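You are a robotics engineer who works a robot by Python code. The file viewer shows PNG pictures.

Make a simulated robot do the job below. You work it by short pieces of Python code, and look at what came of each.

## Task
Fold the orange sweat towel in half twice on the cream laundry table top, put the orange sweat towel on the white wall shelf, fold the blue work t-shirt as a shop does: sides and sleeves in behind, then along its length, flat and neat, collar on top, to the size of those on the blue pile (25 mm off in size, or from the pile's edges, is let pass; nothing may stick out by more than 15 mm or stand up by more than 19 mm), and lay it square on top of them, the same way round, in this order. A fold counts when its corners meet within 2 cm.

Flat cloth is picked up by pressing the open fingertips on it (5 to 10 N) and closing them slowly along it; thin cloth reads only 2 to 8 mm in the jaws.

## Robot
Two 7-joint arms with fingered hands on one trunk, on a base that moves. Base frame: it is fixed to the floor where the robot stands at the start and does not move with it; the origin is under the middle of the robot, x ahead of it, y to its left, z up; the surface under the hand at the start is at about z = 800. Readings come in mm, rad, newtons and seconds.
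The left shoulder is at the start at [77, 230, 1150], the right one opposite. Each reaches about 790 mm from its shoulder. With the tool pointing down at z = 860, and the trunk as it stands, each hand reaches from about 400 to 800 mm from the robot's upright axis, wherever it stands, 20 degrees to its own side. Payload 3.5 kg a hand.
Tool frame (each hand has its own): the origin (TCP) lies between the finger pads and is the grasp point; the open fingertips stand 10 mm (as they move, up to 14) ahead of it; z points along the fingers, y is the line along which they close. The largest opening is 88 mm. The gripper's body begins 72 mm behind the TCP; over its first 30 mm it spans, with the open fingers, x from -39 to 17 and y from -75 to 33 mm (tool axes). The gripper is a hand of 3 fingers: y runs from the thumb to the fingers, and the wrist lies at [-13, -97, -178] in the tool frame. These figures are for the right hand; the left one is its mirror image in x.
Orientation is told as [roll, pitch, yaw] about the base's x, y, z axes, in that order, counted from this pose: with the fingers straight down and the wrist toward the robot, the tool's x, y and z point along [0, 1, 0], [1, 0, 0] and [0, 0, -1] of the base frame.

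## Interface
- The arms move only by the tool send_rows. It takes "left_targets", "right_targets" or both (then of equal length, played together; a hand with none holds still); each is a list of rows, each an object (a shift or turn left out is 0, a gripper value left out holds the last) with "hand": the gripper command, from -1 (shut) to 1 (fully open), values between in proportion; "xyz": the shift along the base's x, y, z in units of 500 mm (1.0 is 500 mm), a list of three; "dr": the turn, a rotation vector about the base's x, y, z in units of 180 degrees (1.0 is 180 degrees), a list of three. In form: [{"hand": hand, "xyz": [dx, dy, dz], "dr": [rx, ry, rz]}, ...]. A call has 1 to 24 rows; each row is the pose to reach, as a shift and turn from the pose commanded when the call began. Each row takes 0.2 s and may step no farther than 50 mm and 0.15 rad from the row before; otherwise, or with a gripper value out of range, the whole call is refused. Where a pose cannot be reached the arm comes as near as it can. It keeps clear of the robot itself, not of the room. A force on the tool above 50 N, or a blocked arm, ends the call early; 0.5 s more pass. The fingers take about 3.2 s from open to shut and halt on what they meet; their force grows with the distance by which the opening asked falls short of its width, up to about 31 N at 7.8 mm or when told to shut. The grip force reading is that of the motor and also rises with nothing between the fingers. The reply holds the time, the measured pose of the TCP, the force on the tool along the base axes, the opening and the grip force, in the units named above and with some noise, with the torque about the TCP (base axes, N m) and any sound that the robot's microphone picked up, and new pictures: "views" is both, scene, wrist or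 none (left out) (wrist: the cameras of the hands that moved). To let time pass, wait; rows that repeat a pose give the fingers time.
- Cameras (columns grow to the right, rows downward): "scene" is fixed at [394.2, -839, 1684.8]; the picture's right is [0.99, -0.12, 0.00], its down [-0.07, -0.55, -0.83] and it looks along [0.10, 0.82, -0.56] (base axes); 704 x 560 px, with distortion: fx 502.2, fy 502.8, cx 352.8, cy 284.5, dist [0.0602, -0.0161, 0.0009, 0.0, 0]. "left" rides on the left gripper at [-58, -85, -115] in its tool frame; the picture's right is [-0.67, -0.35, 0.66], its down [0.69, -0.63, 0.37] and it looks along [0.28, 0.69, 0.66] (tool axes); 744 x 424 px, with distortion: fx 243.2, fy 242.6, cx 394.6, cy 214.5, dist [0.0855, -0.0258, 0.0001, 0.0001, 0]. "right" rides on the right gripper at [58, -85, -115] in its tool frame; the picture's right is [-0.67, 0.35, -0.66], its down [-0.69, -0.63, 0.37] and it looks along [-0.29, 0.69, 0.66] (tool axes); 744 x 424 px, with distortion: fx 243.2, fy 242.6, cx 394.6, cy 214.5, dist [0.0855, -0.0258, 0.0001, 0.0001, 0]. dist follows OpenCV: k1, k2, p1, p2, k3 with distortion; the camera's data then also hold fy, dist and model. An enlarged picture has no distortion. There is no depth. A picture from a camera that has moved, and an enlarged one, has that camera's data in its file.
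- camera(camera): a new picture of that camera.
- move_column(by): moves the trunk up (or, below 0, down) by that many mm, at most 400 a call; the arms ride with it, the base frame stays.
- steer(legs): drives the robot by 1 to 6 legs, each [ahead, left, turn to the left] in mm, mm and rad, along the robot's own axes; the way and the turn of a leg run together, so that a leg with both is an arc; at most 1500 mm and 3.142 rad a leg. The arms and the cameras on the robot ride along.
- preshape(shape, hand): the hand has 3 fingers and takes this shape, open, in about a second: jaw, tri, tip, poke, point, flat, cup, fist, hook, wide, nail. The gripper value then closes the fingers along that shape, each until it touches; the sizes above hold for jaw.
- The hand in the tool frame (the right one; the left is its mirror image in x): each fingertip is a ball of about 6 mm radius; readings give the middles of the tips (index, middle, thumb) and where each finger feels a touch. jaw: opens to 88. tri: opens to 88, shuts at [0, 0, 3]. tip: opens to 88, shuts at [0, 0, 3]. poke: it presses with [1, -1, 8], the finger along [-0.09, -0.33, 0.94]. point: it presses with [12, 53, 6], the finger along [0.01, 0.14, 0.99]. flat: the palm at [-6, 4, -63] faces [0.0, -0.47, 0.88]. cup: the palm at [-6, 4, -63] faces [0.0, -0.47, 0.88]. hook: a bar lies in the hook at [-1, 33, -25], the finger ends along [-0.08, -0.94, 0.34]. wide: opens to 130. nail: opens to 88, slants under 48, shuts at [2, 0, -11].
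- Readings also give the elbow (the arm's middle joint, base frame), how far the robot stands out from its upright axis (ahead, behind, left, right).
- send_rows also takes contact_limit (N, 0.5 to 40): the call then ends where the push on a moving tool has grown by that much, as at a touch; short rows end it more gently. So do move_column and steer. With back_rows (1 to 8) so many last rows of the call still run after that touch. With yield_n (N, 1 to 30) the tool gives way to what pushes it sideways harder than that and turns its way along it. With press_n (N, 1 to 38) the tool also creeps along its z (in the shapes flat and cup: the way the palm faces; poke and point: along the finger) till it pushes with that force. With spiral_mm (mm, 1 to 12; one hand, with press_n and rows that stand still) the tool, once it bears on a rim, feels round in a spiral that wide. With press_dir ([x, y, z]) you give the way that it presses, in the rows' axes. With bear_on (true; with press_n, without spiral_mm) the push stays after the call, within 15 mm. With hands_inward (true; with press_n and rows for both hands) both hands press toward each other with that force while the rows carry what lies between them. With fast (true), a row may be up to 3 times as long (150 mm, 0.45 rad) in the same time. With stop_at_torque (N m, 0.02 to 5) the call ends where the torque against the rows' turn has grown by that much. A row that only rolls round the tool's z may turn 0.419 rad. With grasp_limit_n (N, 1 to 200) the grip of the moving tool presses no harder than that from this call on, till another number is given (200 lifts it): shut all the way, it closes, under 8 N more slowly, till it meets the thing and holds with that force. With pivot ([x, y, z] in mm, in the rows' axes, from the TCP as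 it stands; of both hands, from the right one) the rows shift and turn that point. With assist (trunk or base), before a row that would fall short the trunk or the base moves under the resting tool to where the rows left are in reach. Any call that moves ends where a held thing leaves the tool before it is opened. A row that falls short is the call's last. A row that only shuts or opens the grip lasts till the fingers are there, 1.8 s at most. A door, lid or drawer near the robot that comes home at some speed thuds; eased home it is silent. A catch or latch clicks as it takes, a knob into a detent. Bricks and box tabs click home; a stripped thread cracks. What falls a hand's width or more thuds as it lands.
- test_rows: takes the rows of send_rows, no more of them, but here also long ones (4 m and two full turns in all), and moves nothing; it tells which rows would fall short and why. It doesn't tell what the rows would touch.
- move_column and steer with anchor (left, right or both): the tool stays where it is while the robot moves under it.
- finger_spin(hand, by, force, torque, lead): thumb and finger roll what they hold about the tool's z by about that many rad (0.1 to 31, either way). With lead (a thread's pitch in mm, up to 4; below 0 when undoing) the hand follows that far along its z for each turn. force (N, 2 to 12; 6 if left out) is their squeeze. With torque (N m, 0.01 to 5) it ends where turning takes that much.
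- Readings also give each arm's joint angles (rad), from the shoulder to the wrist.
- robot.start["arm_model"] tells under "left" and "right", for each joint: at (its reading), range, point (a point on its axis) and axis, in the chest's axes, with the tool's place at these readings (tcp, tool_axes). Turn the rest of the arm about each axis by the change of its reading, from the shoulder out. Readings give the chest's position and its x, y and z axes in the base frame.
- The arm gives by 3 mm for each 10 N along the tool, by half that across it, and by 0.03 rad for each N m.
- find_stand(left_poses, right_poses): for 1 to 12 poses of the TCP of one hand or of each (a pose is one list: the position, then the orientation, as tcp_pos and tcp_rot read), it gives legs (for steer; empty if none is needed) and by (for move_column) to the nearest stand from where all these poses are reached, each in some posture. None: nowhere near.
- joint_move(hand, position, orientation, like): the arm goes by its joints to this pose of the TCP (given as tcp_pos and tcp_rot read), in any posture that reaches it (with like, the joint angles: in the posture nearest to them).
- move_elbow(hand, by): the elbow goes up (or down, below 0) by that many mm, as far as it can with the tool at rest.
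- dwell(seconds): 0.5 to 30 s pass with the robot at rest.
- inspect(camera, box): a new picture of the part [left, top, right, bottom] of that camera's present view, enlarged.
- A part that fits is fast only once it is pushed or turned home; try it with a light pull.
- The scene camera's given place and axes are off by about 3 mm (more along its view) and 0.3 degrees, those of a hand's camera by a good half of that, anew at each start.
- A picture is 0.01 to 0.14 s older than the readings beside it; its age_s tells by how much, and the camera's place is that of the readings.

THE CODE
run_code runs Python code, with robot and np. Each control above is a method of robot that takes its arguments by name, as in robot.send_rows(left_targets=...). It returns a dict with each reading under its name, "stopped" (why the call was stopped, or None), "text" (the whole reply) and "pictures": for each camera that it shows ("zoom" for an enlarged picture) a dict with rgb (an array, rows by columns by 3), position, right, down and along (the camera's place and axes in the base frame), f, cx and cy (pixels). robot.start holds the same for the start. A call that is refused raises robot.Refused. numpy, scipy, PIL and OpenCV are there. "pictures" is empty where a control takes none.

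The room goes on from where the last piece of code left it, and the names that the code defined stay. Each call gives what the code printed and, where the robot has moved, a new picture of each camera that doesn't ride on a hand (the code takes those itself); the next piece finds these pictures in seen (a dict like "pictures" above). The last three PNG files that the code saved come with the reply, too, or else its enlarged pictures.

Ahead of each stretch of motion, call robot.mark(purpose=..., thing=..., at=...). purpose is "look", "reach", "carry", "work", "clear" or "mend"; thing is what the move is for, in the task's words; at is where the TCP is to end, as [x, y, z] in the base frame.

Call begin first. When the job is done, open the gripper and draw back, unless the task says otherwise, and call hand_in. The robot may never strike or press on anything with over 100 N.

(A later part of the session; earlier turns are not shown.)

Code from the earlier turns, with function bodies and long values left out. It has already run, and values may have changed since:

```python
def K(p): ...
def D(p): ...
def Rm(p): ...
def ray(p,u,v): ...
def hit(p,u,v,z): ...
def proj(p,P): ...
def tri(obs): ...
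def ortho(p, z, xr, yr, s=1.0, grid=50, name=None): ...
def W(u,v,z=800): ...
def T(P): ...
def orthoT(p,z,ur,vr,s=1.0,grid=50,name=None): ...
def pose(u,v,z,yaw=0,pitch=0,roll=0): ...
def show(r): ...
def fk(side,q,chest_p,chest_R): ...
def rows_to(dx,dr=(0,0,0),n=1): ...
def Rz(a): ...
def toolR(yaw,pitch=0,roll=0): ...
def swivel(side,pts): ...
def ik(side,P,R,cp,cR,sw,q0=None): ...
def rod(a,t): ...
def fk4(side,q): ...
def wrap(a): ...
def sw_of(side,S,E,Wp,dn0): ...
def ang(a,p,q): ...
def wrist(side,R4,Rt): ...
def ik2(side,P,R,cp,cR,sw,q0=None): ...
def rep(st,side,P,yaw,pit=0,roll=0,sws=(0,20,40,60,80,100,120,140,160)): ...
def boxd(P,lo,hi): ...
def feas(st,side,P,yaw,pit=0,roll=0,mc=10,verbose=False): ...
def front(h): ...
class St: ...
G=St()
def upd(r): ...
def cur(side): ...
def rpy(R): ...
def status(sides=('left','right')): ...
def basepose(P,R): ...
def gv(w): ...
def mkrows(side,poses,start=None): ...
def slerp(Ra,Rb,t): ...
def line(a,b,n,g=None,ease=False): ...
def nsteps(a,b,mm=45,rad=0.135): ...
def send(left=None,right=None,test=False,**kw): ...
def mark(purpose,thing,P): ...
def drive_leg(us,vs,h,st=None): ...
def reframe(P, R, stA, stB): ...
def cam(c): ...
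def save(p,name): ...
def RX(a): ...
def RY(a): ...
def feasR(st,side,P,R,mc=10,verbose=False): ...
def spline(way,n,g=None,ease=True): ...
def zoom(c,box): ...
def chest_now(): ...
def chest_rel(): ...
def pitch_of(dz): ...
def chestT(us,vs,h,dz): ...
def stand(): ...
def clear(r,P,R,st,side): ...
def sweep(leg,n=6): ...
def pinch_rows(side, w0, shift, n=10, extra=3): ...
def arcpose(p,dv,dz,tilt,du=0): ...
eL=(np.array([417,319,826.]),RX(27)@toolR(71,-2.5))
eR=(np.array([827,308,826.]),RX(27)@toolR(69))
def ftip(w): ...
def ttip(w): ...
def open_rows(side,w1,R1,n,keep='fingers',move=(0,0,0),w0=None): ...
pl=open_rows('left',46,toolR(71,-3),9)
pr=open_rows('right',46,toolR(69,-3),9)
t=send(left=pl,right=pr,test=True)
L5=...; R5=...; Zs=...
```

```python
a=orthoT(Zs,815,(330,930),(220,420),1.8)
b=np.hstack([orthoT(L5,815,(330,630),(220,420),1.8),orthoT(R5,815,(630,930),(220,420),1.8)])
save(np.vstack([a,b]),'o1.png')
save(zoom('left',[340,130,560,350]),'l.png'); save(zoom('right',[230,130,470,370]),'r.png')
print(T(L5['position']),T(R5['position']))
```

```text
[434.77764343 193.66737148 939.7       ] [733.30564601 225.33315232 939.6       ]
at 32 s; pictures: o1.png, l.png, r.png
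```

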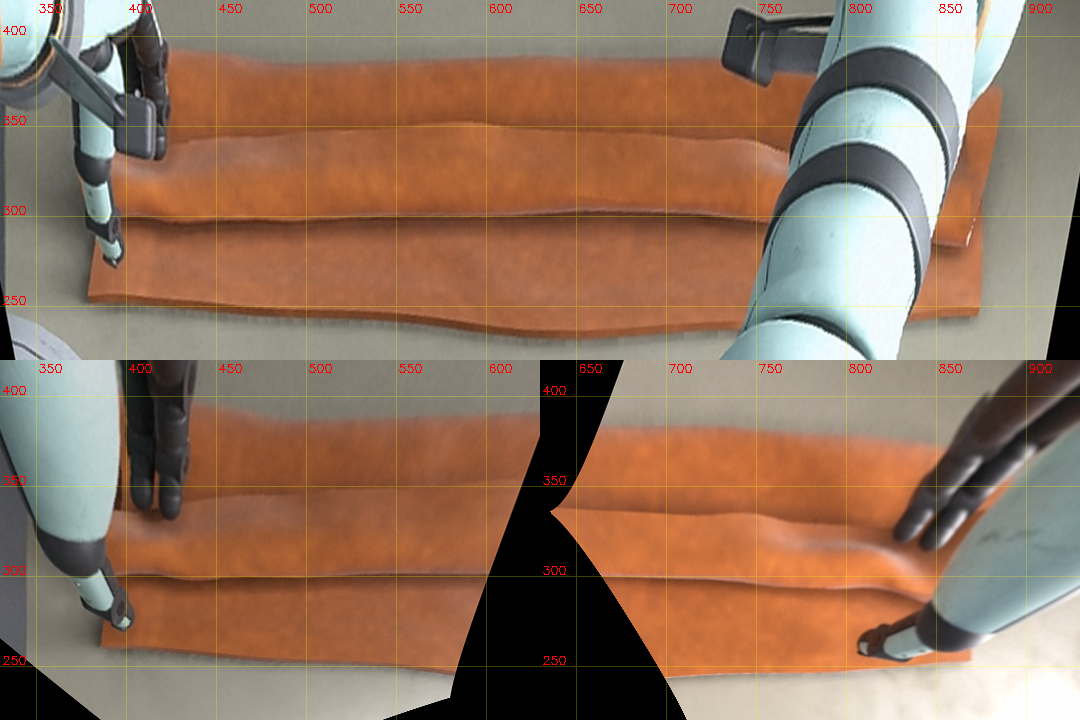

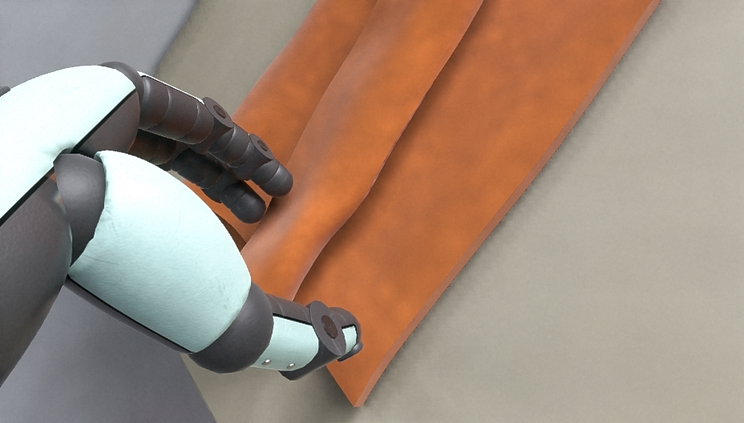

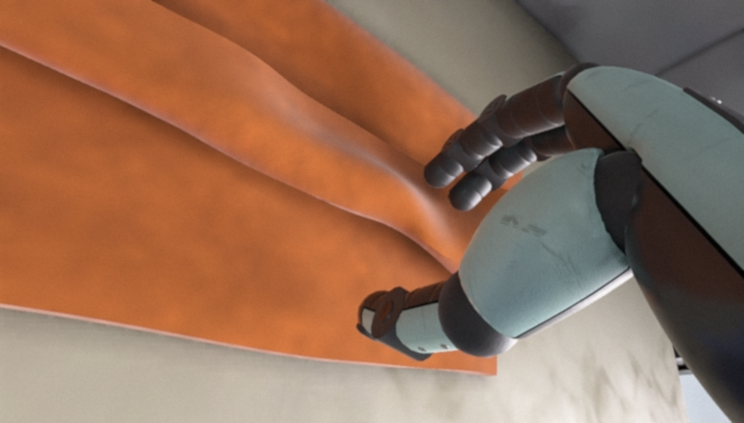

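```python
RL=toolR(68,0); RR=toolR(69,0)
sL=np.array([490,366,821.]); sR=np.array([765,358,821.])
pl=spline([cur('left'),((450,335,846),RL),((485,364,838),RL),(sL,RL)],8,gv(5))+line((sL,RL),((490,262,819.5),RL),9)+line(((490,262,819.5),RL),((492,252,850),RL),2)
pr=spline([cur('right'),((795,325,846),RR),((768,356,838),RR),(sR,RR)],8,gv(5))+line((sR,RR),((765,252,819.5),RR),9)+line(((765,252,819.5),RR),((768,242,850),RR),2)
t=send(left=pl,right=pr,test=True)
if 'every row' in t['text']:
    mark('mend','orange sweat towel',pl[-1][0])
    send(left=pl,right=pr); status()
    L5=cam('left'); R5=cam('right'); save(np.vstack([L5['rgb'],R5['rgb']]),'l.png'); Zs=zoom('scene',[300,250,530,390]); save(Zs,'z0.png')
```

```text
left hand would fall short: row 7, 8, 9, 10, 11, 12, 13, 14, 15, 16, 17, 18, 19 (row 7: the arm would meet the robot's body; short by 4.0 mm and 0.0 rad; no clear posture reaches the last pose from here; it does with the base -71.0 mm ahead and -71.0 to the left; it does with the tool turned by [-0.297, -0.436, 0.0] rad about the base axes; with assist the robot looks for a place from which the rows are in reach)
at 32 s; pictures: scene
```

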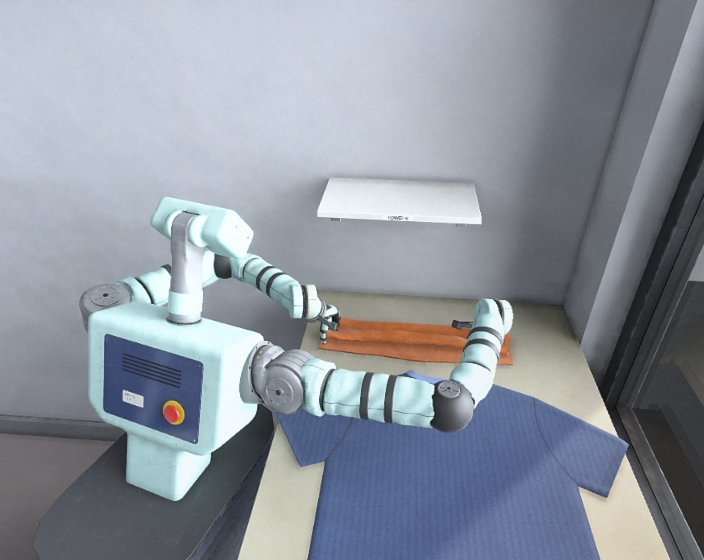

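```python
def stroke(yl,ul,yr=69,ur=765):
    RL=toolR(yl,0); RR=toolR(yr,0)
    sL=np.array([ul,366,821.]); sR=np.array([ur,358,821.])
    pl=spline([cur('left'),((ul-30,335,846),slerp(cur('left')[1],RL,.5)),((ul-4,364,838),RL),(sL,RL)],10,gv(5))+line((sL,RL),((ul,262,819.5),RL),9)+line(((ul,262,819.5),RL),((ul,254,850),RL),2)
    pr=spline([cur('right'),((795,325,846),RR),((ur+3,356,838),RR),(sR,RR)],10,gv(5))+line((sR,RR),((ur,252,819.5),RR),9)+line(((ur,252,819.5),RR),((ur+3,242,850),RR),2)
    return pl,pr
for yl,ul in [(45,480),(30,480),(15,480),(45,455),(30,455)]:
    print(yl,ul); send(*stroke(yl,ul),test=True)
```

```text
45 480
every row is in reach
30 480
every row is in reach
15 480
every row is in reach
45 455
every row is in reach
30 455
every row is in reach
at 32 s; pictures: scene
```

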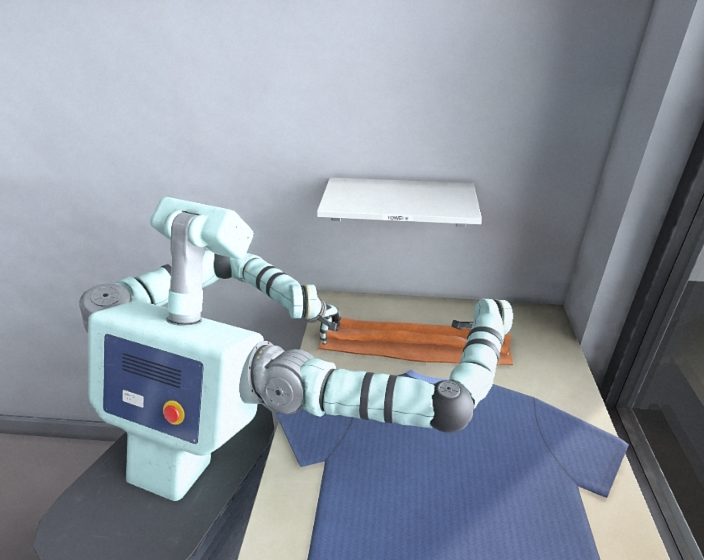

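```python
pl,pr=stroke(45,485)
t=send(left=pl,right=pr,test=True)
if 'every row' in t['text']:
    mark('mend','orange sweat towel',pl[-1][0])
    send(left=pl,right=pr); status()
    L5=cam('left'); R5=cam('right'); save(np.vstack([L5['rgb'],R5['rgb']]),'l.png'); Zs=zoom('scene',[300,250,530,390]); save(Zs,'z0.png')
```

```text
left hand would fall short: row 21 (row 21: the arm would meet the robot's body; short by 16.0 mm and 0.0 rad; the last pose is in reach with the trunk moved by 50.0 mm; with assist the robot looks for a place from which the rows are in reach)
at 32 s; pictures: scene
```

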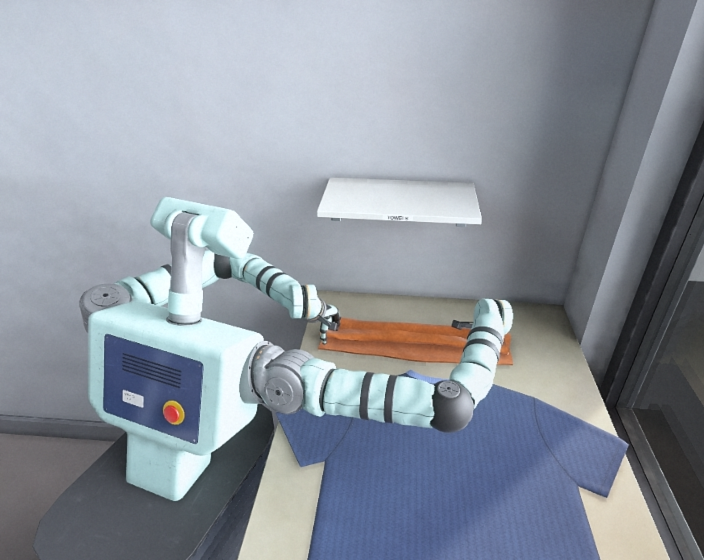

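```python
pl,pr=stroke(38,480)
t=send(left=pl,right=pr,test=True)
if 'every row' in t['text']:
    mark('mend','orange sweat towel',pl[-1][0])
    send(left=pl,right=pr); status()
    L5=cam('left'); R5=cam('right'); save(np.vstack([L5['rgb'],R5['rgb']]),'l.png'); Zs=zoom('scene',[300,250,530,390]); save(Zs,'z0.png')
```

```text
every row is in reach
t 36.8 stopped None stand [ 120.3  -75.8   73.8 -115. ]
  left [480.  254.  850.2] rpy [-0.1  0.1 38.2] F [-0.9  1.3  1.6] w 5.4 gf 0.1 el [146. 336. 968.] q [ 1.91 -0.02 -1.07  1.51  1.44 -1.93  1.82]
  right [767.3 241.2 849.5] rpy [ 0.1 -0.1 69.1] F [ 2.4 -0.7  1. ] w 6.3 gf 0.0 el [ 666. -129.  981.] q [-0.28  1.5   0.79  1.8   1.82 -1.3   0.58]
at 37 s; pictures: scene, l.png, z0.png
```

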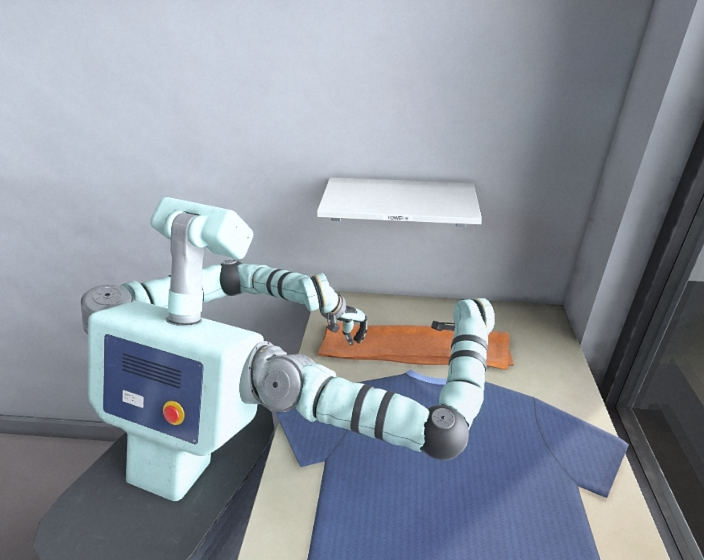

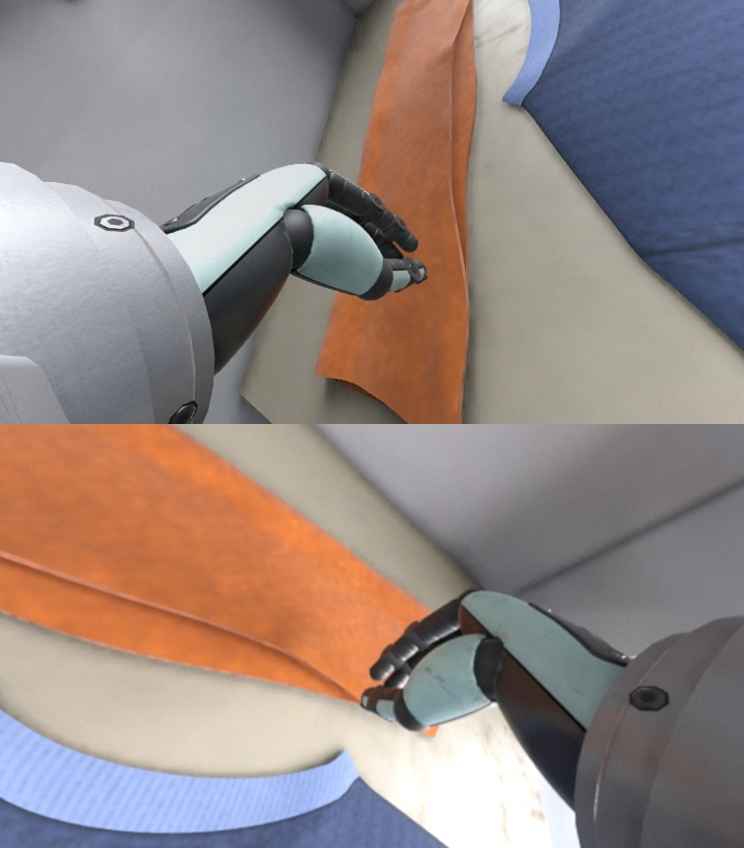

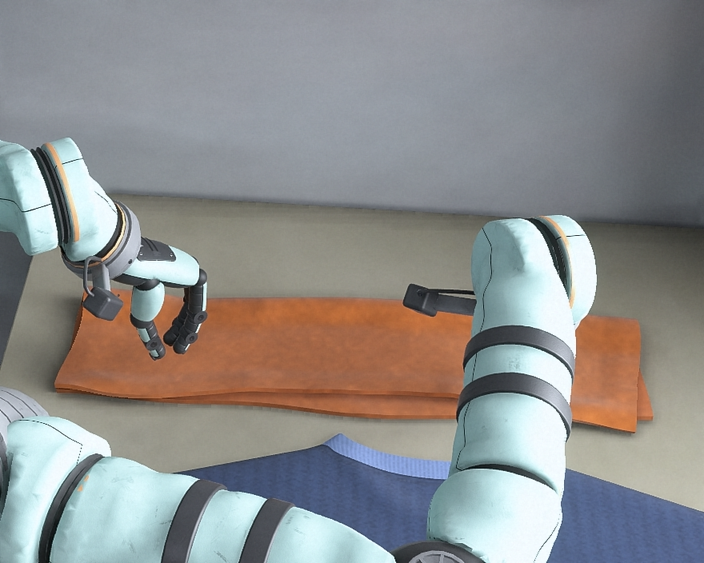

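```python
a=orthoT(Zs,807,(330,930),(200,420),1.8)
b=np.hstack([orthoT(L5,807,(330,630),(200,420),1.8),orthoT(R5,807,(630,930),(200,420),1.8)])
save(np.vstack([a,b]),'o1.png')
Za=zoom('scene',[305,310,385,370]); Zb=zoom('scene',[460,320,530,380]); save(Za,'z0.png'); save(Zb,'z1.png')
```

```text
at 37 s; pictures: o1.png, z0.png, z1.png
```

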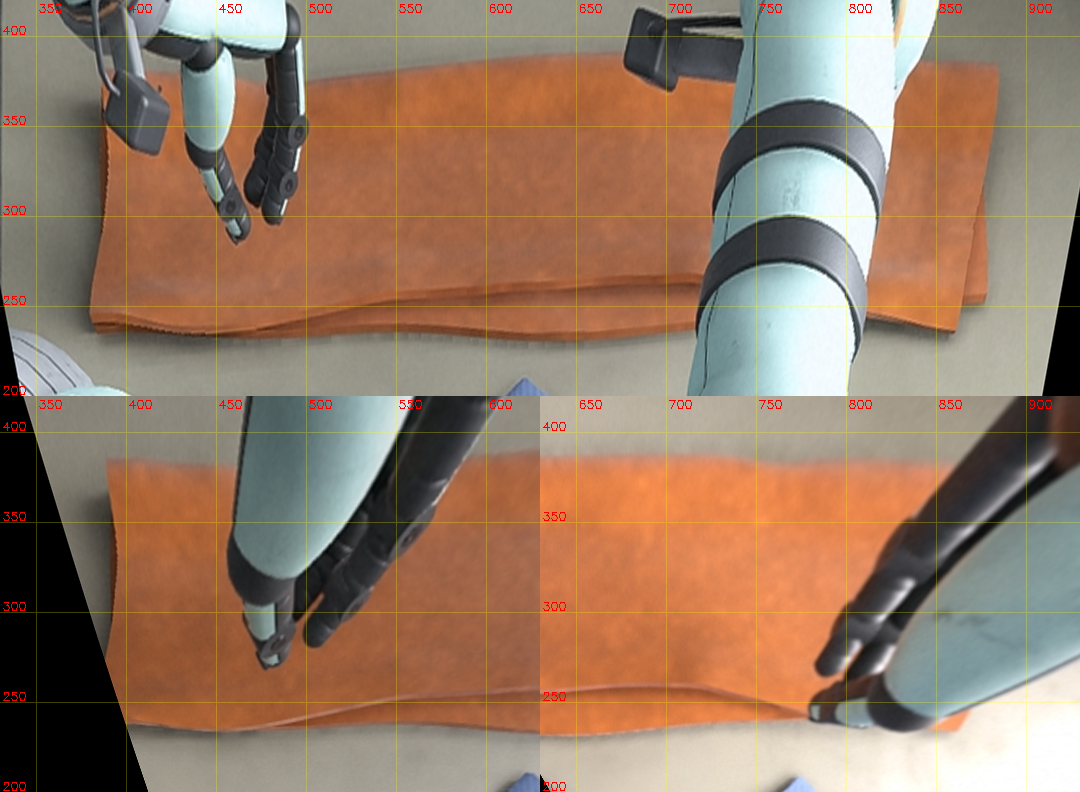

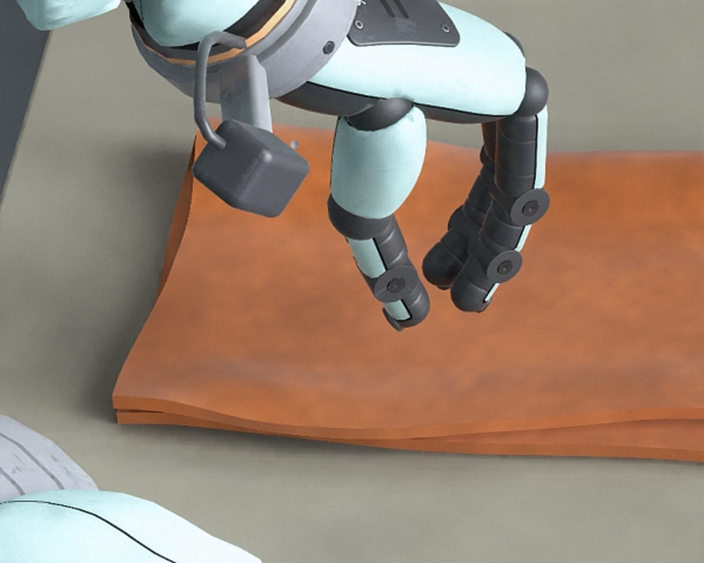

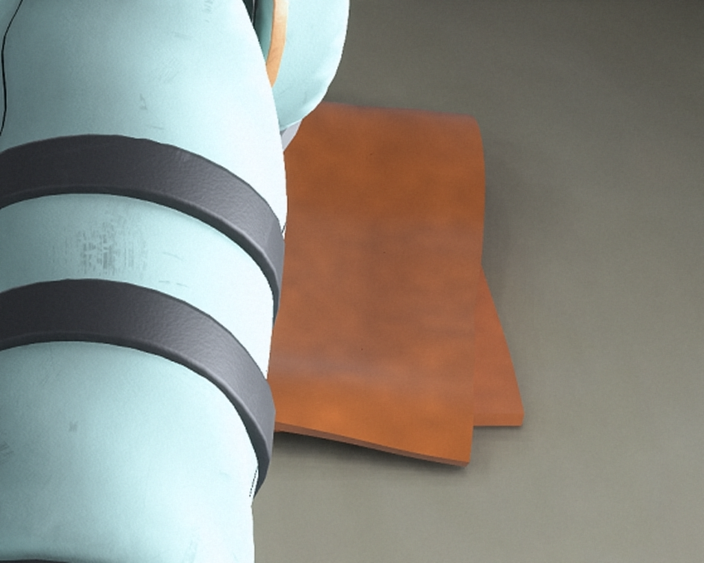

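```python
RR=toolR(62)
pr=spline([cur('right'),((828,264,838),RR),((838,268,817),RR)],6)+[((838,268,817),RR)]*2
mark('mend','orange sweat towel',(856,287,817))
send(right=pr); status(['right']); print(G.last.get('right_mean force'),G.last['right_fingertips'])
R5=cam('right'); save(R5,'r.png')
orthoT(R5,807,(730,930),(200,420),3,name='o1.png');
```

```text
t 39.3 stopped None stand [ 120.3  -75.8   73.8 -115. ]
  right [838.1 268.6 817.7] rpy [ 0.   0.4 62. ] F [ 3.4 -0.4  1.1] w 6.3 gf 0.2 el [ 675.  -83. 1016.] q [-0.09  1.7   0.36  1.48  1.86 -1.01  0.45]
[3.44, -1.0, 1.08] [[5.3, 7.3, 3.0], [-9.5, 7.8, 3.2], [-0.2, -9.4, 2.5]]
at 39 s; pictures: scene, r.png, o1.png
```

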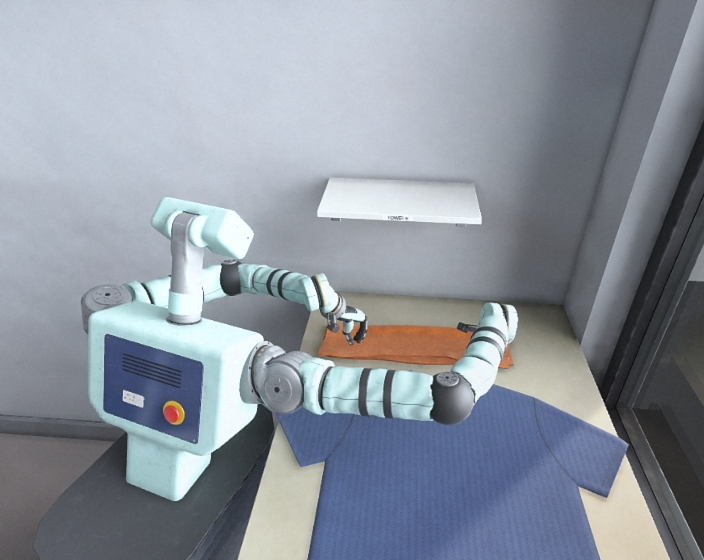

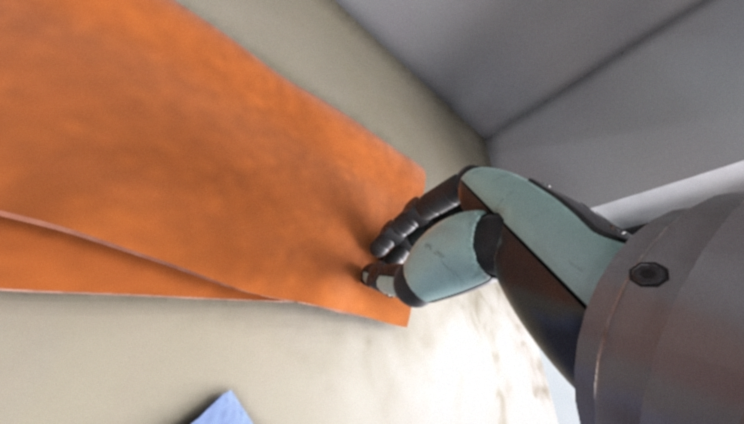

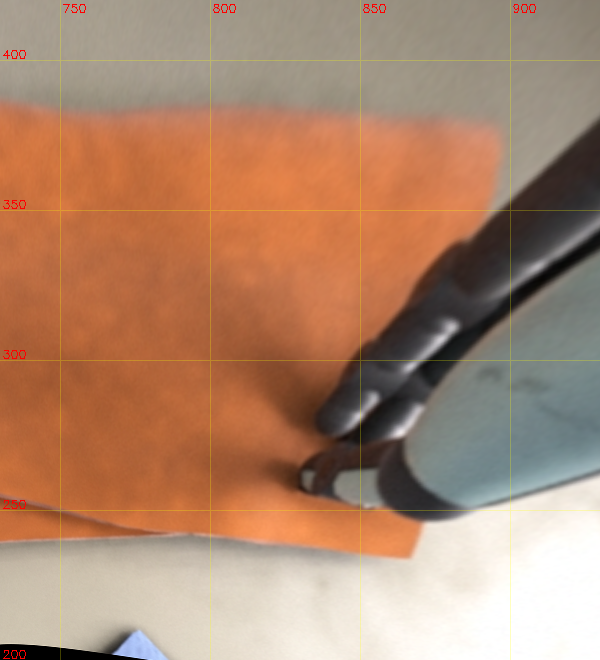

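```python
P,R=cur('right'); a=(P+[0,0,-1.5],R); b=(P+[18,19,-1.5],R)
send(right=[a,a]+line(a,b,6)+[b,b]); status(['right']); print(G.last.get('right_mean force'),G.last['right_fingertips'])
R5=cam('right'); 
orthoT(R5,807,(730,930),(200,420),3,name='o1.png'); Zb=zoom('scene',[460,320,530,380]); save(Zb,'z1.png')
```

```text
t 41.8 stopped None stand [ 120.3  -75.8   73.8 -115. ]
  right [855.  287.4 816.9] rpy [ 0.   0.4 62.1] F [ 1.9 -1.8  2.7] w 3.3 gf 0.0 el [ 679.  -57. 1021.] q [ 0.29  1.74 -0.05  1.37  1.94 -0.98  0.37]
[1.28, -2.29, 2.66] [[4.1, 8.9, 3.0], [-9.3, 9.2, 2.8], [0.4, -9.6, 3.1]]
at 42 s; pictures: scene, o1.png, z1.png
```

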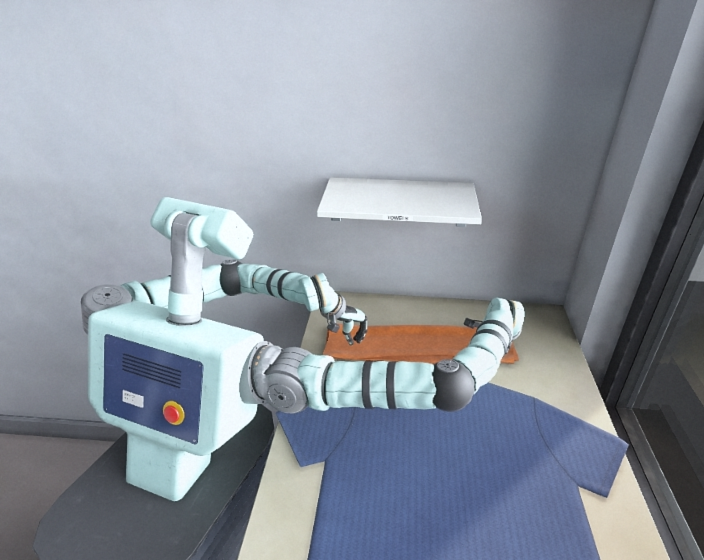

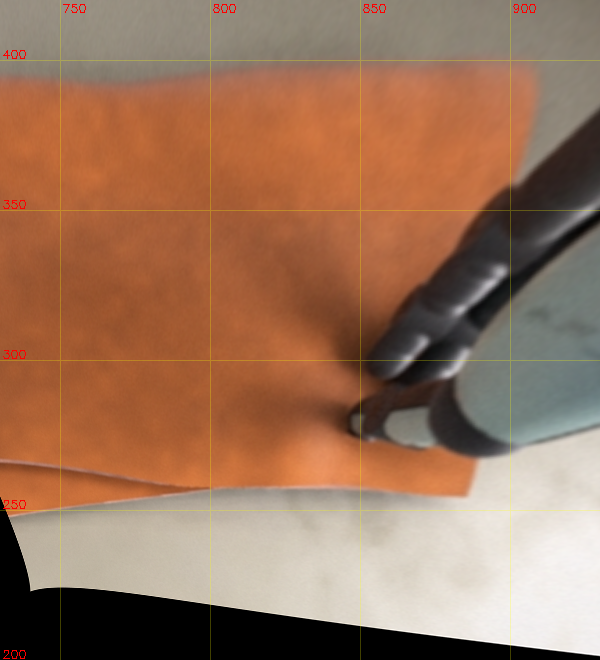

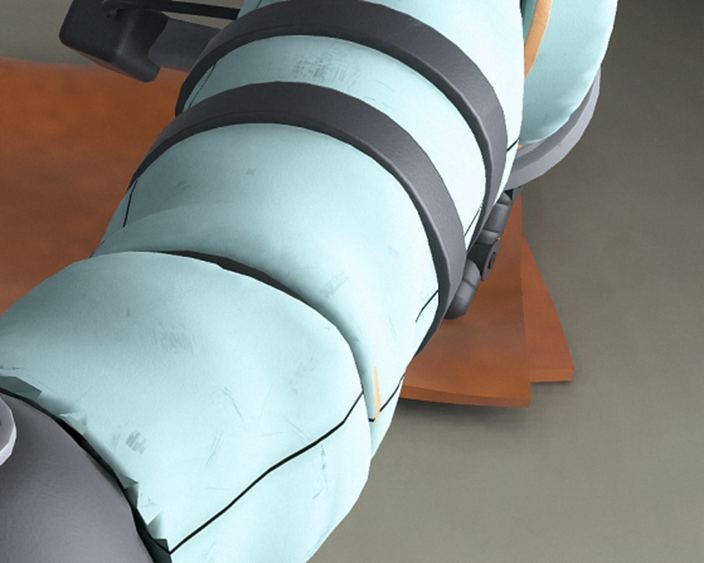

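```python
print(T(hit(Zb,530,402,809)),T(hit(Zb,573,372,804)))
RR=toolR(75); P,R=cur('right')
a=(np.array([852,234,810.5]),RR); b=(np.array([866,262,810.5]),RR)
pr=spline([(P,R),(P+[0,-6,12],R),((852,240,828),RR),a],8)+line(a,b,8)
mark('mend','orange sweat towel',b[0])
send(right=pr); status(['right'])
R5=cam('right'); 
orthoT(R5,807,(730,930),(200,420),3,name='o1.png'); Zb=zoom('scene',[460,320,530,380]); save(Zb,'z1.png'); save(zoom('right',[300,150,520,370]),'r.png')
```

```text
[880.13813662 259.19948766 809.        ] [895.5016153  278.27429997 804.        ]
t 45.5 stopped None stand [ 120.3  -75.8   73.8 -115. ]
  right [866.4 261.1 810.7] rpy [ 0.  -0.1 74.7] F [-0.7 -1.2  1.9] w 4.2 gf 0.1 el [679. -70. 999.] q [ 0.14  1.66  0.16  1.26  2.15 -1.07 -0.05]
at 45 s; pictures: scene, o1.png, z1.png, r.png
```

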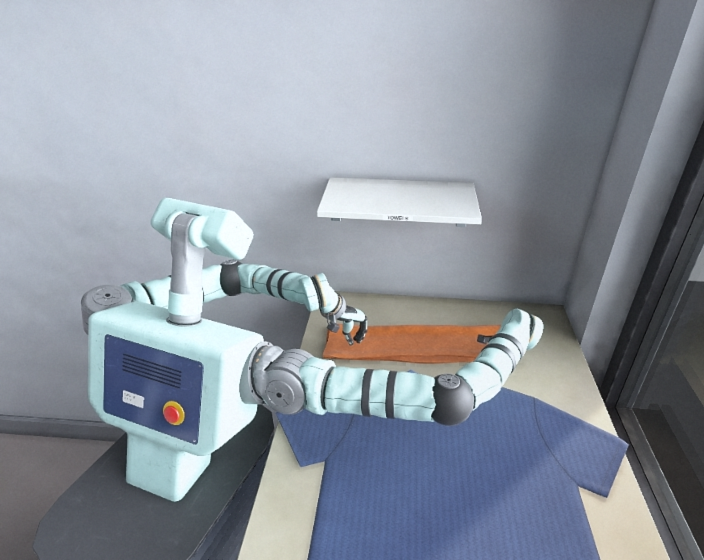

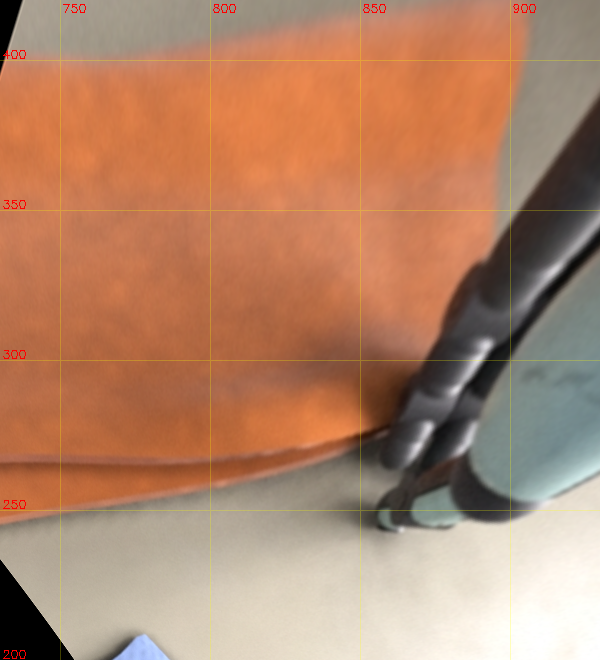

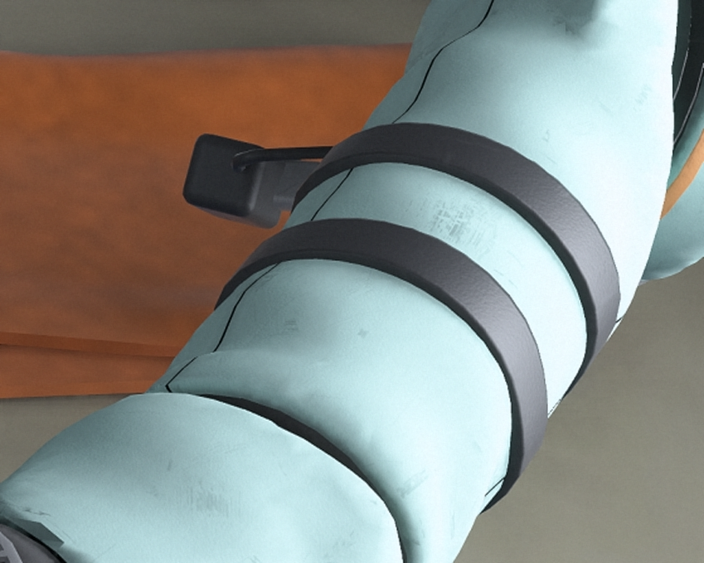

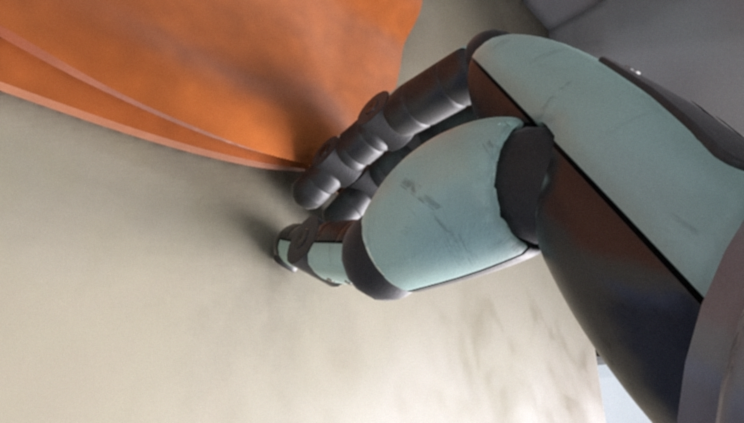

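```python
for st in [(125,-130,0,-115),(115,-130,-10,-115),(110,-100,-10,-115),(105,-100,-20,-115),(105,-130,-20,-115),(125,-90,0,-115),(115,-60,10,-115)]:
    print(st,round(st[0]+front(st[2])))
    print('   ',feas(st,'left',(870,345,817),5),feas(st,'left',(640,330,915),5,-15),feas(st,'left',(430,315,835),0,-25),feas(st,'left',(370,315,830),0,0))
```

```text
(125, -130, 0, -115) 312
    [0, 15, 30, 45, 60, 75, 90, 105, 120, 135] [60, 75, 90] [] []
(115, -130, -10, -115) 316
    [0, 15, 30, 45, 60, 75, 90, 105, 120, 135] [60, 75, 90] [] []
(110, -100, -10, -115) 311
    [0, 15, 30, 45, 60, 75, 90, 105, 120, 135] [60, 75, 90] [] []
(105, -100, -20, -115) 316
    [15, 30, 45, 60, 75, 90, 105, 120] [60, 75, 90] [] []
(105, -130, -20, -115) 316
    [0, 15, 30, 45, 60, 75, 90, 105, 120, 135] [45, 60, 75, 90] [15, 30, 45, 60, 75] [30, 45, 60, 75]
(125, -90, 0, -115) 312
    [0, 15, 30, 45, 60, 75, 90, 105, 120, 135] [60, 75, 90] [] []
(115, -60, 10, -115) 316
    [0, 15, 30, 45, 60, 75, 90, 105, 120, 135] [60] [] []
at 45 s; pictures: none, as the robot has not moved
```

```python
feas((115,-130,-10,-115),'left',(430,315,835),0,-25,verbose=True)
print()
for h in (-20,-10,0,15,30):
  for us in (50,80,110):
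    for vs in (-200,-160,-120,-80):
        st=(us,vs,h,-115)
        a=feas(st,'left',(868,345,817),7); 
        if len(a)<5: continue
        b=feas(st,'left',(640,330,905),5,-15); c_=feas(st,'left',(430,315,835),0,-20)
        if b and c_: print(st,round(us+front(h)),b,c_)
```

```text
0 -- [272 201 697] [0.3 0.3 1.9 2.5] [ 2.7 -2.8  0.8] {'wall': 162, 'shelf': 166, 'table': -2, 'col': 104, 'chest': 115}
   15 -- [201 200 707] [0.  0.2 1.8 2.5] [ 2.3 -2.2  0.4] {'wall': 162, 'shelf': 166, 'table': 41, 'col': 99, 'chest': 104}
   30 -- [134 201 734] [-0.2  0.2  1.6  2.5] [ 2.1 -1.8  0.2] {'wall': 162, 'shelf': 166, 'table': 75, 'col': 99, 'chest': 97}
   45 -- [ 76 206 778] [-0.4  0.2  1.5  2.5] [ 2.  -1.5  0.1] {'wall': 162, 'shelf': 166, 'table': 75, 'col': 108, 'chest': 94}
   60 -- [ 32 213 835] [-0.7  0.3  1.4  2.5] [ 2.  -1.2 -0. ] {'wall': 162, 'shelf': 166, 'table': 75, 'col': 131, 'chest': 95}
   75 -- [  5 223 901] [-0.9  0.3  1.2  2.5] [ 2.  -0.9 -0.2] {'wall': 162, 'shelf': 166, 'table': 75, 'col': 170, 'chest': 107}
   90 -- [ -4 234 972] [-1.1  0.4  1.1  2.5] [ 2.  -0.6 -0.4] {'wall': 162, 'shelf': 166, 'table': 75, 'col': 191, 'chest': 122}
   105 -- [   6  245 1041] [-1.3  0.5  1.1  2.5] [ 2.3 -0.3 -0.7] {'wall': 162, 'shelf': 166, 'table': 75, 'col': 195, 'chest': 135}
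   120 -- [  34  255 1106] [-1.5  0.7  1.   2.5] [-2.8 -0.2 -1.9] {'wall': 162, 'shelf': 166, 'table': 75, 'col': 198, 'chest': 143}
   135 -- [  77  264 1161] [-1.7  0.8  1.   2.5] [-1.9 -0.4 -2.7] {'wall': 162, 'shelf': 164, 'table': 75, 'col': 201, 'chest': 147}
   150 -- [ 133  272 1203] [-2.   0.9  1.   2.4] [-1.6 -0.7 -2.8] {'wall': 162, 'shelf': 141, 'table': 75, 'col': 204, 'chest': 150}

(50, -120, -20, -115) 261 [45, 60, 75, 90] [15, 30, 45, 60, 75]
(80, -160, -20, -115) 291 [45, 60, 75, 90] [15, 30, 45, 60, 75]
(80, -120, -20, -115) 291 [45, 60, 75, 90] [15, 30, 45, 60, 75]
(110, -200, -20, -115) 321 [45, 60, 75, 90] [15, 30, 45, 60, 75]
(110, -160, -20, -115) 321 [45, 60, 75, 90] [15, 30, 45, 60, 75]
(110, -120, -20, -115) 321 [60, 75, 90] [15, 30, 45, 60, 75]
(110, -160, -10, -115) 311 [45, 60, 75, 90] [15, 30, 45, 60, 75, 90]
(110, -160, 0, -115) 297 [45, 60, 75, 90] [15, 30, 45, 60, 75, 90]
at 45 s; pictures: none, as the robot has not moved
```

```python
ST2=(112,-165,-8,-115)
park=reframe(np.array([400,-650,1040.]),toolR(-55),ST2,stand()); print(np.round(park[0]),rpy(park[1]))
P,R=cur('right')
pr=spline([(P,R),(P+[-4,-14,10],R),(P+[-30,-45,70],slerp(R,park[1],.2)),park],11,gv(42))
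pl=spline([cur('left'),((495,290,880),toolR(12))],11,gv(36))
t=send(left=pl,right=pr,test=True)
if 'every row' in t['text']:
    mark('clear','orange sweat towel',park[0])
    send(left=pl,right=pr); status()
    Zb=zoom('scene',[460,320,530,380]); save(Zb,'z1.png')
    st=stand(); mid=(92,-120,33,-115); legs=[drive_leg(*mid[:3]),drive_leg(*ST2[:3],st=mid)]; print(legs); sweep(legs[0],4)
```

```text
[ 641.  140. 1040.] [ 0.          0.         26.79082206]
every row is in reach
t 48.2 stopped None stand [ 120.3  -75.8   73.7 -115. ]
  left [495.8 290.2 880. ] rpy [-0.2 -0.2 12. ] F [-0.5  0.9  1.6] w 34.5 gf 0.0 el [133. 348. 962.] q [ 1.86  0.02 -0.9   1.37  1.48 -1.66  1.04]
  right [ 641.5  140.1 1039.3] rpy [ 0.  -0.3 26.8] F [ 2.  -0.1  0.5] w 42.0 gf 0.1 el [ 644. -152. 1076.] q [-0.96  1.6   2.07  2.2   2.54 -2.48  2.23]
[[-53.50894678638616, -3.7604280513829327, -0.7099341496011341], [9.998094733503718, -49.307418075489934, -0.7155849933176751]]
[ 120.  -76.   74. -115.] front 310 [496. 290. 880.] [133. 348. 962.] [ 642.  140. 1039.] [ 644. -152. 1076.]
[ 114.  -93.   60. -115.] front 321 [565. 175. 880.] [226. 316. 962.] [ 672.   -5. 1039.] [ 605. -290. 1076.]
[ 105. -108.   47. -115.] front 321 [606.  47. 880.] [309. 264. 962.] [ 667. -153. 1039.] [ 536. -414. 1076.]
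[  92. -120.   33. -115.] front 309 [615. -87. 880.] [378. 193. 962.] [ 628. -296. 1039.] [ 439. -519. 1076.]
at 48 s; pictures: scene, z1.png
```

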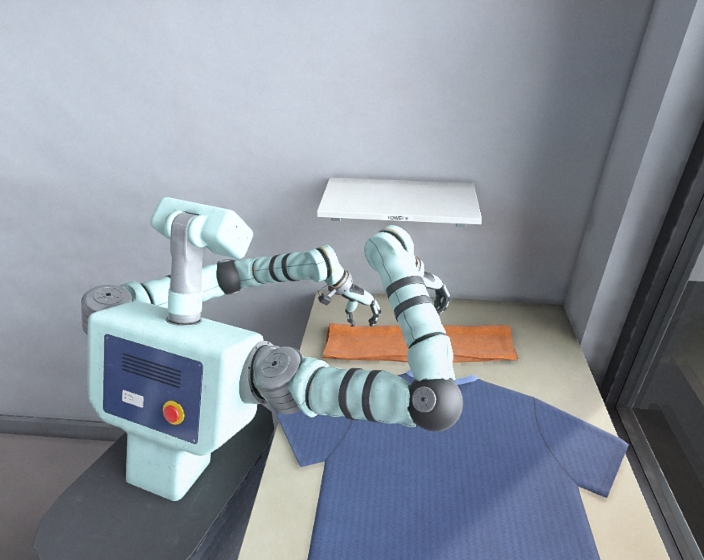

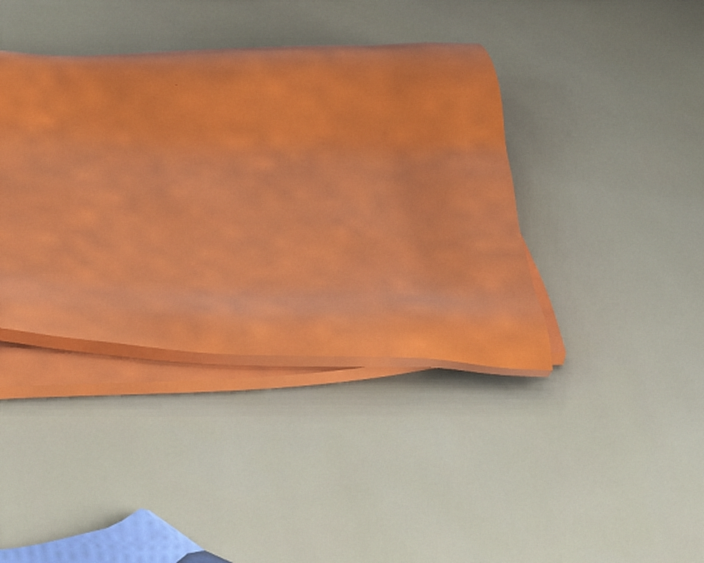

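```python
print(T(hit(Zb,552,370,808.5)),T(hit(Zb,566,360,804)))
mark('reach','orange sweat towel',cur('left')[0])
r=upd(robot.steer(legs=legs,anchor='left')); status()
L6=cam('left'); R6=cam('right'); save(np.vstack([L6['rgb'],R6['rgb']]),'l.png')
Zs=zoom('scene',[300,270,530,390]); orthoT(Zs,807,(330,930),(200,450),1.8,name='o1.png');
```

```text
[888.30490476 273.35868882 808.5       ] [894.4052281  283.02296578 804.        ]
t 56.5 stopped None stand [  98.3 -131.8   18.8 -115. ]
  left [495.  288.4 880. ] rpy [ 0.1 -0.1 11.8] F [ 1.4 -0.5  0.1] w 34.5 gf 0.1 el [ 156.  435. 1013.] q [ 1.02  1.62 -0.36  2.29  1.75 -1.55  1.37]
  right [ 575.8 -439.7 1039.2] rpy [  0.   -0.1 -28.2] F [ 1.6 -3.6  0.3] w 42.0 gf 0.1 el [ 338. -610. 1075.] q [-0.96  1.6   2.06  2.2   2.54 -2.48  2.22]
at 57 s; pictures: scene, l.png, o1.png
```

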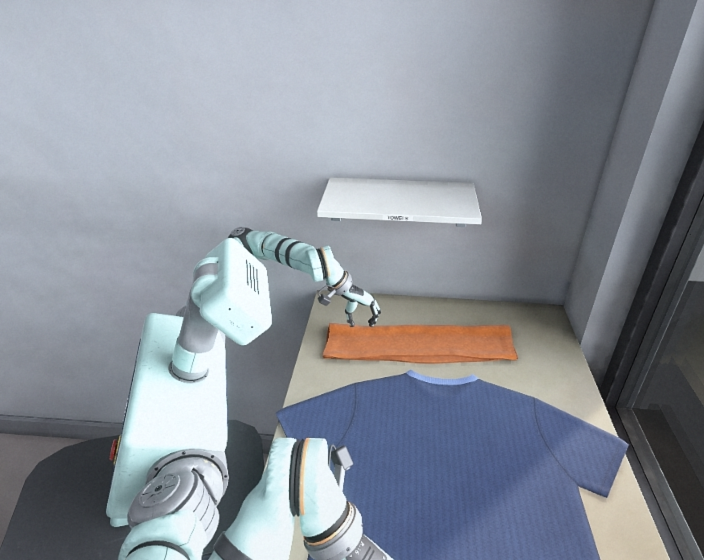

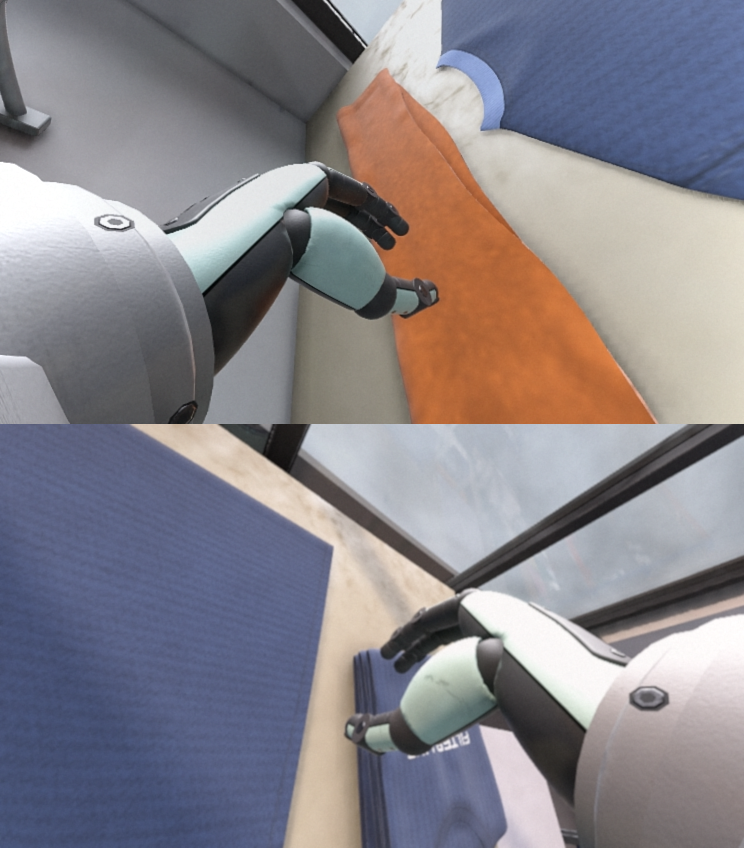

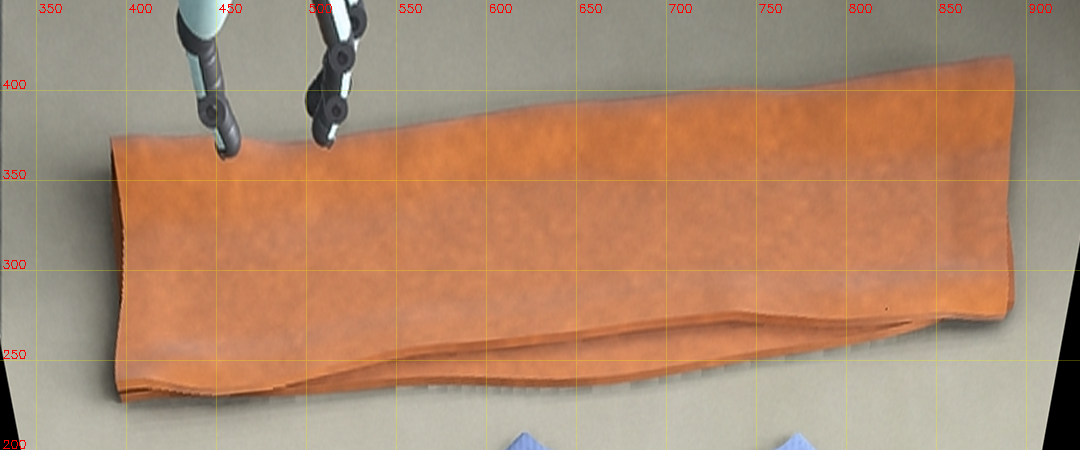

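```python
print('\n'.join(l for l in G.r['text'].split('\n') if not l.startswith(('left_','right_'))))
print({k:v for k,v in G.r.items() if k not in G.last or k=='stopped'}.keys())
PileA=zoom('right',[320,200,560,424]); save(PileA,'z0.png')
orthoT(R6,845,(300,800),(-950,-450),1.6,name='o1.png');
```

```text
time_s: 56.5
trunk travel left (down, up): [-86.0, 369.0]
robot x, y, heading: [66.1, -150.5, 0.101]
stands out: [560.0, 260.0, 580.0, 600.0]
chest position: [145.0, -145.0, 991.9]
chest axes: [[0.9317, 0.0917, -0.3514], [-0.0977, 0.9952, 0.0007], [0.3498, 0.0337, 0.9362]]
cut short: leg 2
dict_keys(['stopped'])
at 57 s; pictures: z0.png, o1.png
```

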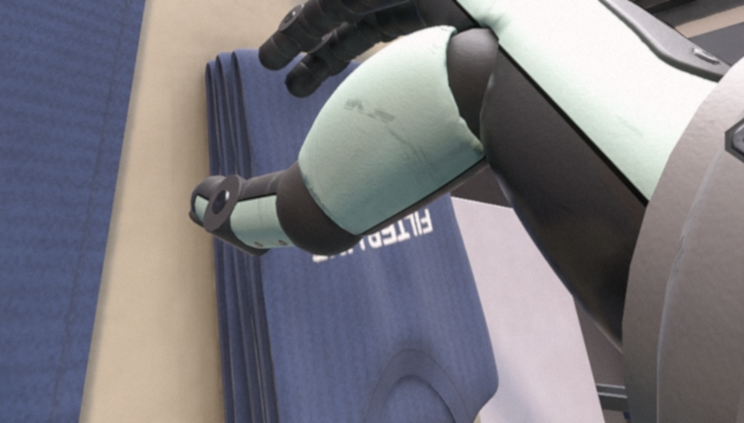

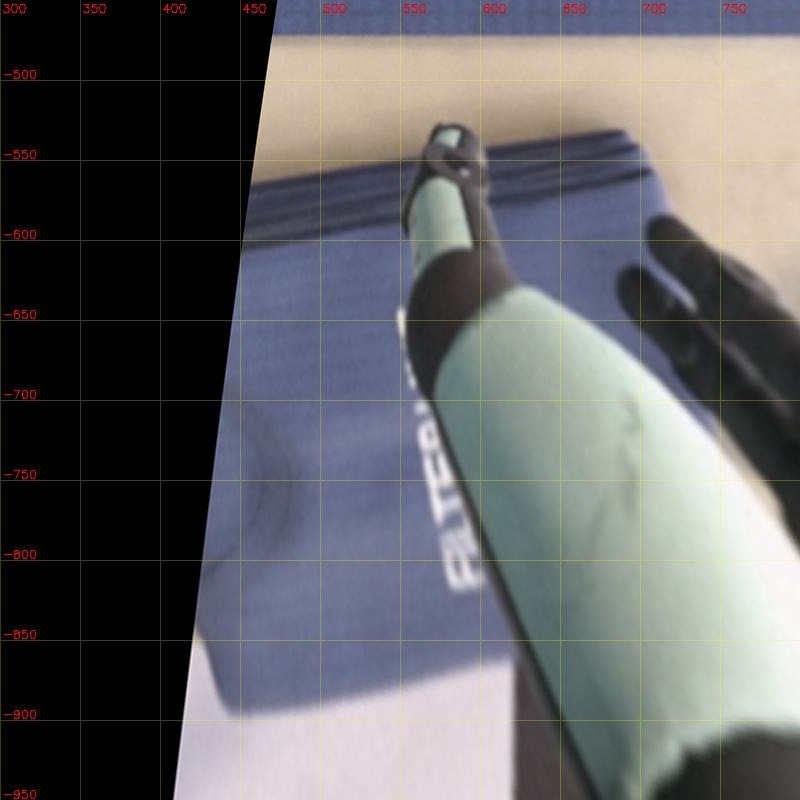

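```python
leg=drive_leg(*ST2[:3]); sweep(leg,4)
mark('reach','orange sweat towel',reframe(*cur('left'),stand(),ST2)[0])
r=upd(robot.steer(legs=[leg])); status()
L6=cam('left'); R7=cam('right'); save(R7,'r.png')
orthoT(R7,845,(300,800),(-950,-450),1.6,name='o1.png'); orthoT(L6,803,(500,1100),(-250,560),1.1,name='o2.png');
```

```text
[  98. -132.   19. -115.] front 308 [495. 288. 880.] [ 156.  435. 1013.] [ 576. -440. 1039.] [ 338. -610. 1075.]
[ 105. -142.   10. -115.] front 305 [562. 211. 880.] [ 250.  409. 1013.] [ 528. -520. 1039.] [ 267. -651. 1075.]
[ 109. -153.    1. -115.] front 298 [616. 125. 880.] [ 338.  369. 1013.] [ 469. -593. 1039.] [ 191. -682. 1075.]
[ 112. -165.   -8. -115.] front 310 [656.  31. 880.] [ 419.  315. 1013.] [ 400. -655. 1039.] [ 110. -700. 1075.]
t 58.6 stopped None stand [ 113.3 -168.    -8.1 -115. ]
  left [656.4  32.  880.1] rpy [  0.1  -0.1 -14.9] F [1.  1.  0.3] w 34.5 gf 0.1 el [ 421.  316. 1012.] q [ 1.02  1.62 -0.36  2.29  1.75 -1.55  1.37]
  right [ 400.3 -654.3 1039.3] rpy [  0.   -0.1 -55. ] F [ 0.2 -1.8  0.5] w 42.0 gf 0.1 el [ 112. -699. 1075.] q [-0.96  1.6   2.06  2.2   2.54 -2.48  2.22]
at 59 s; pictures: scene, r.png, o1.png, o2.png
```

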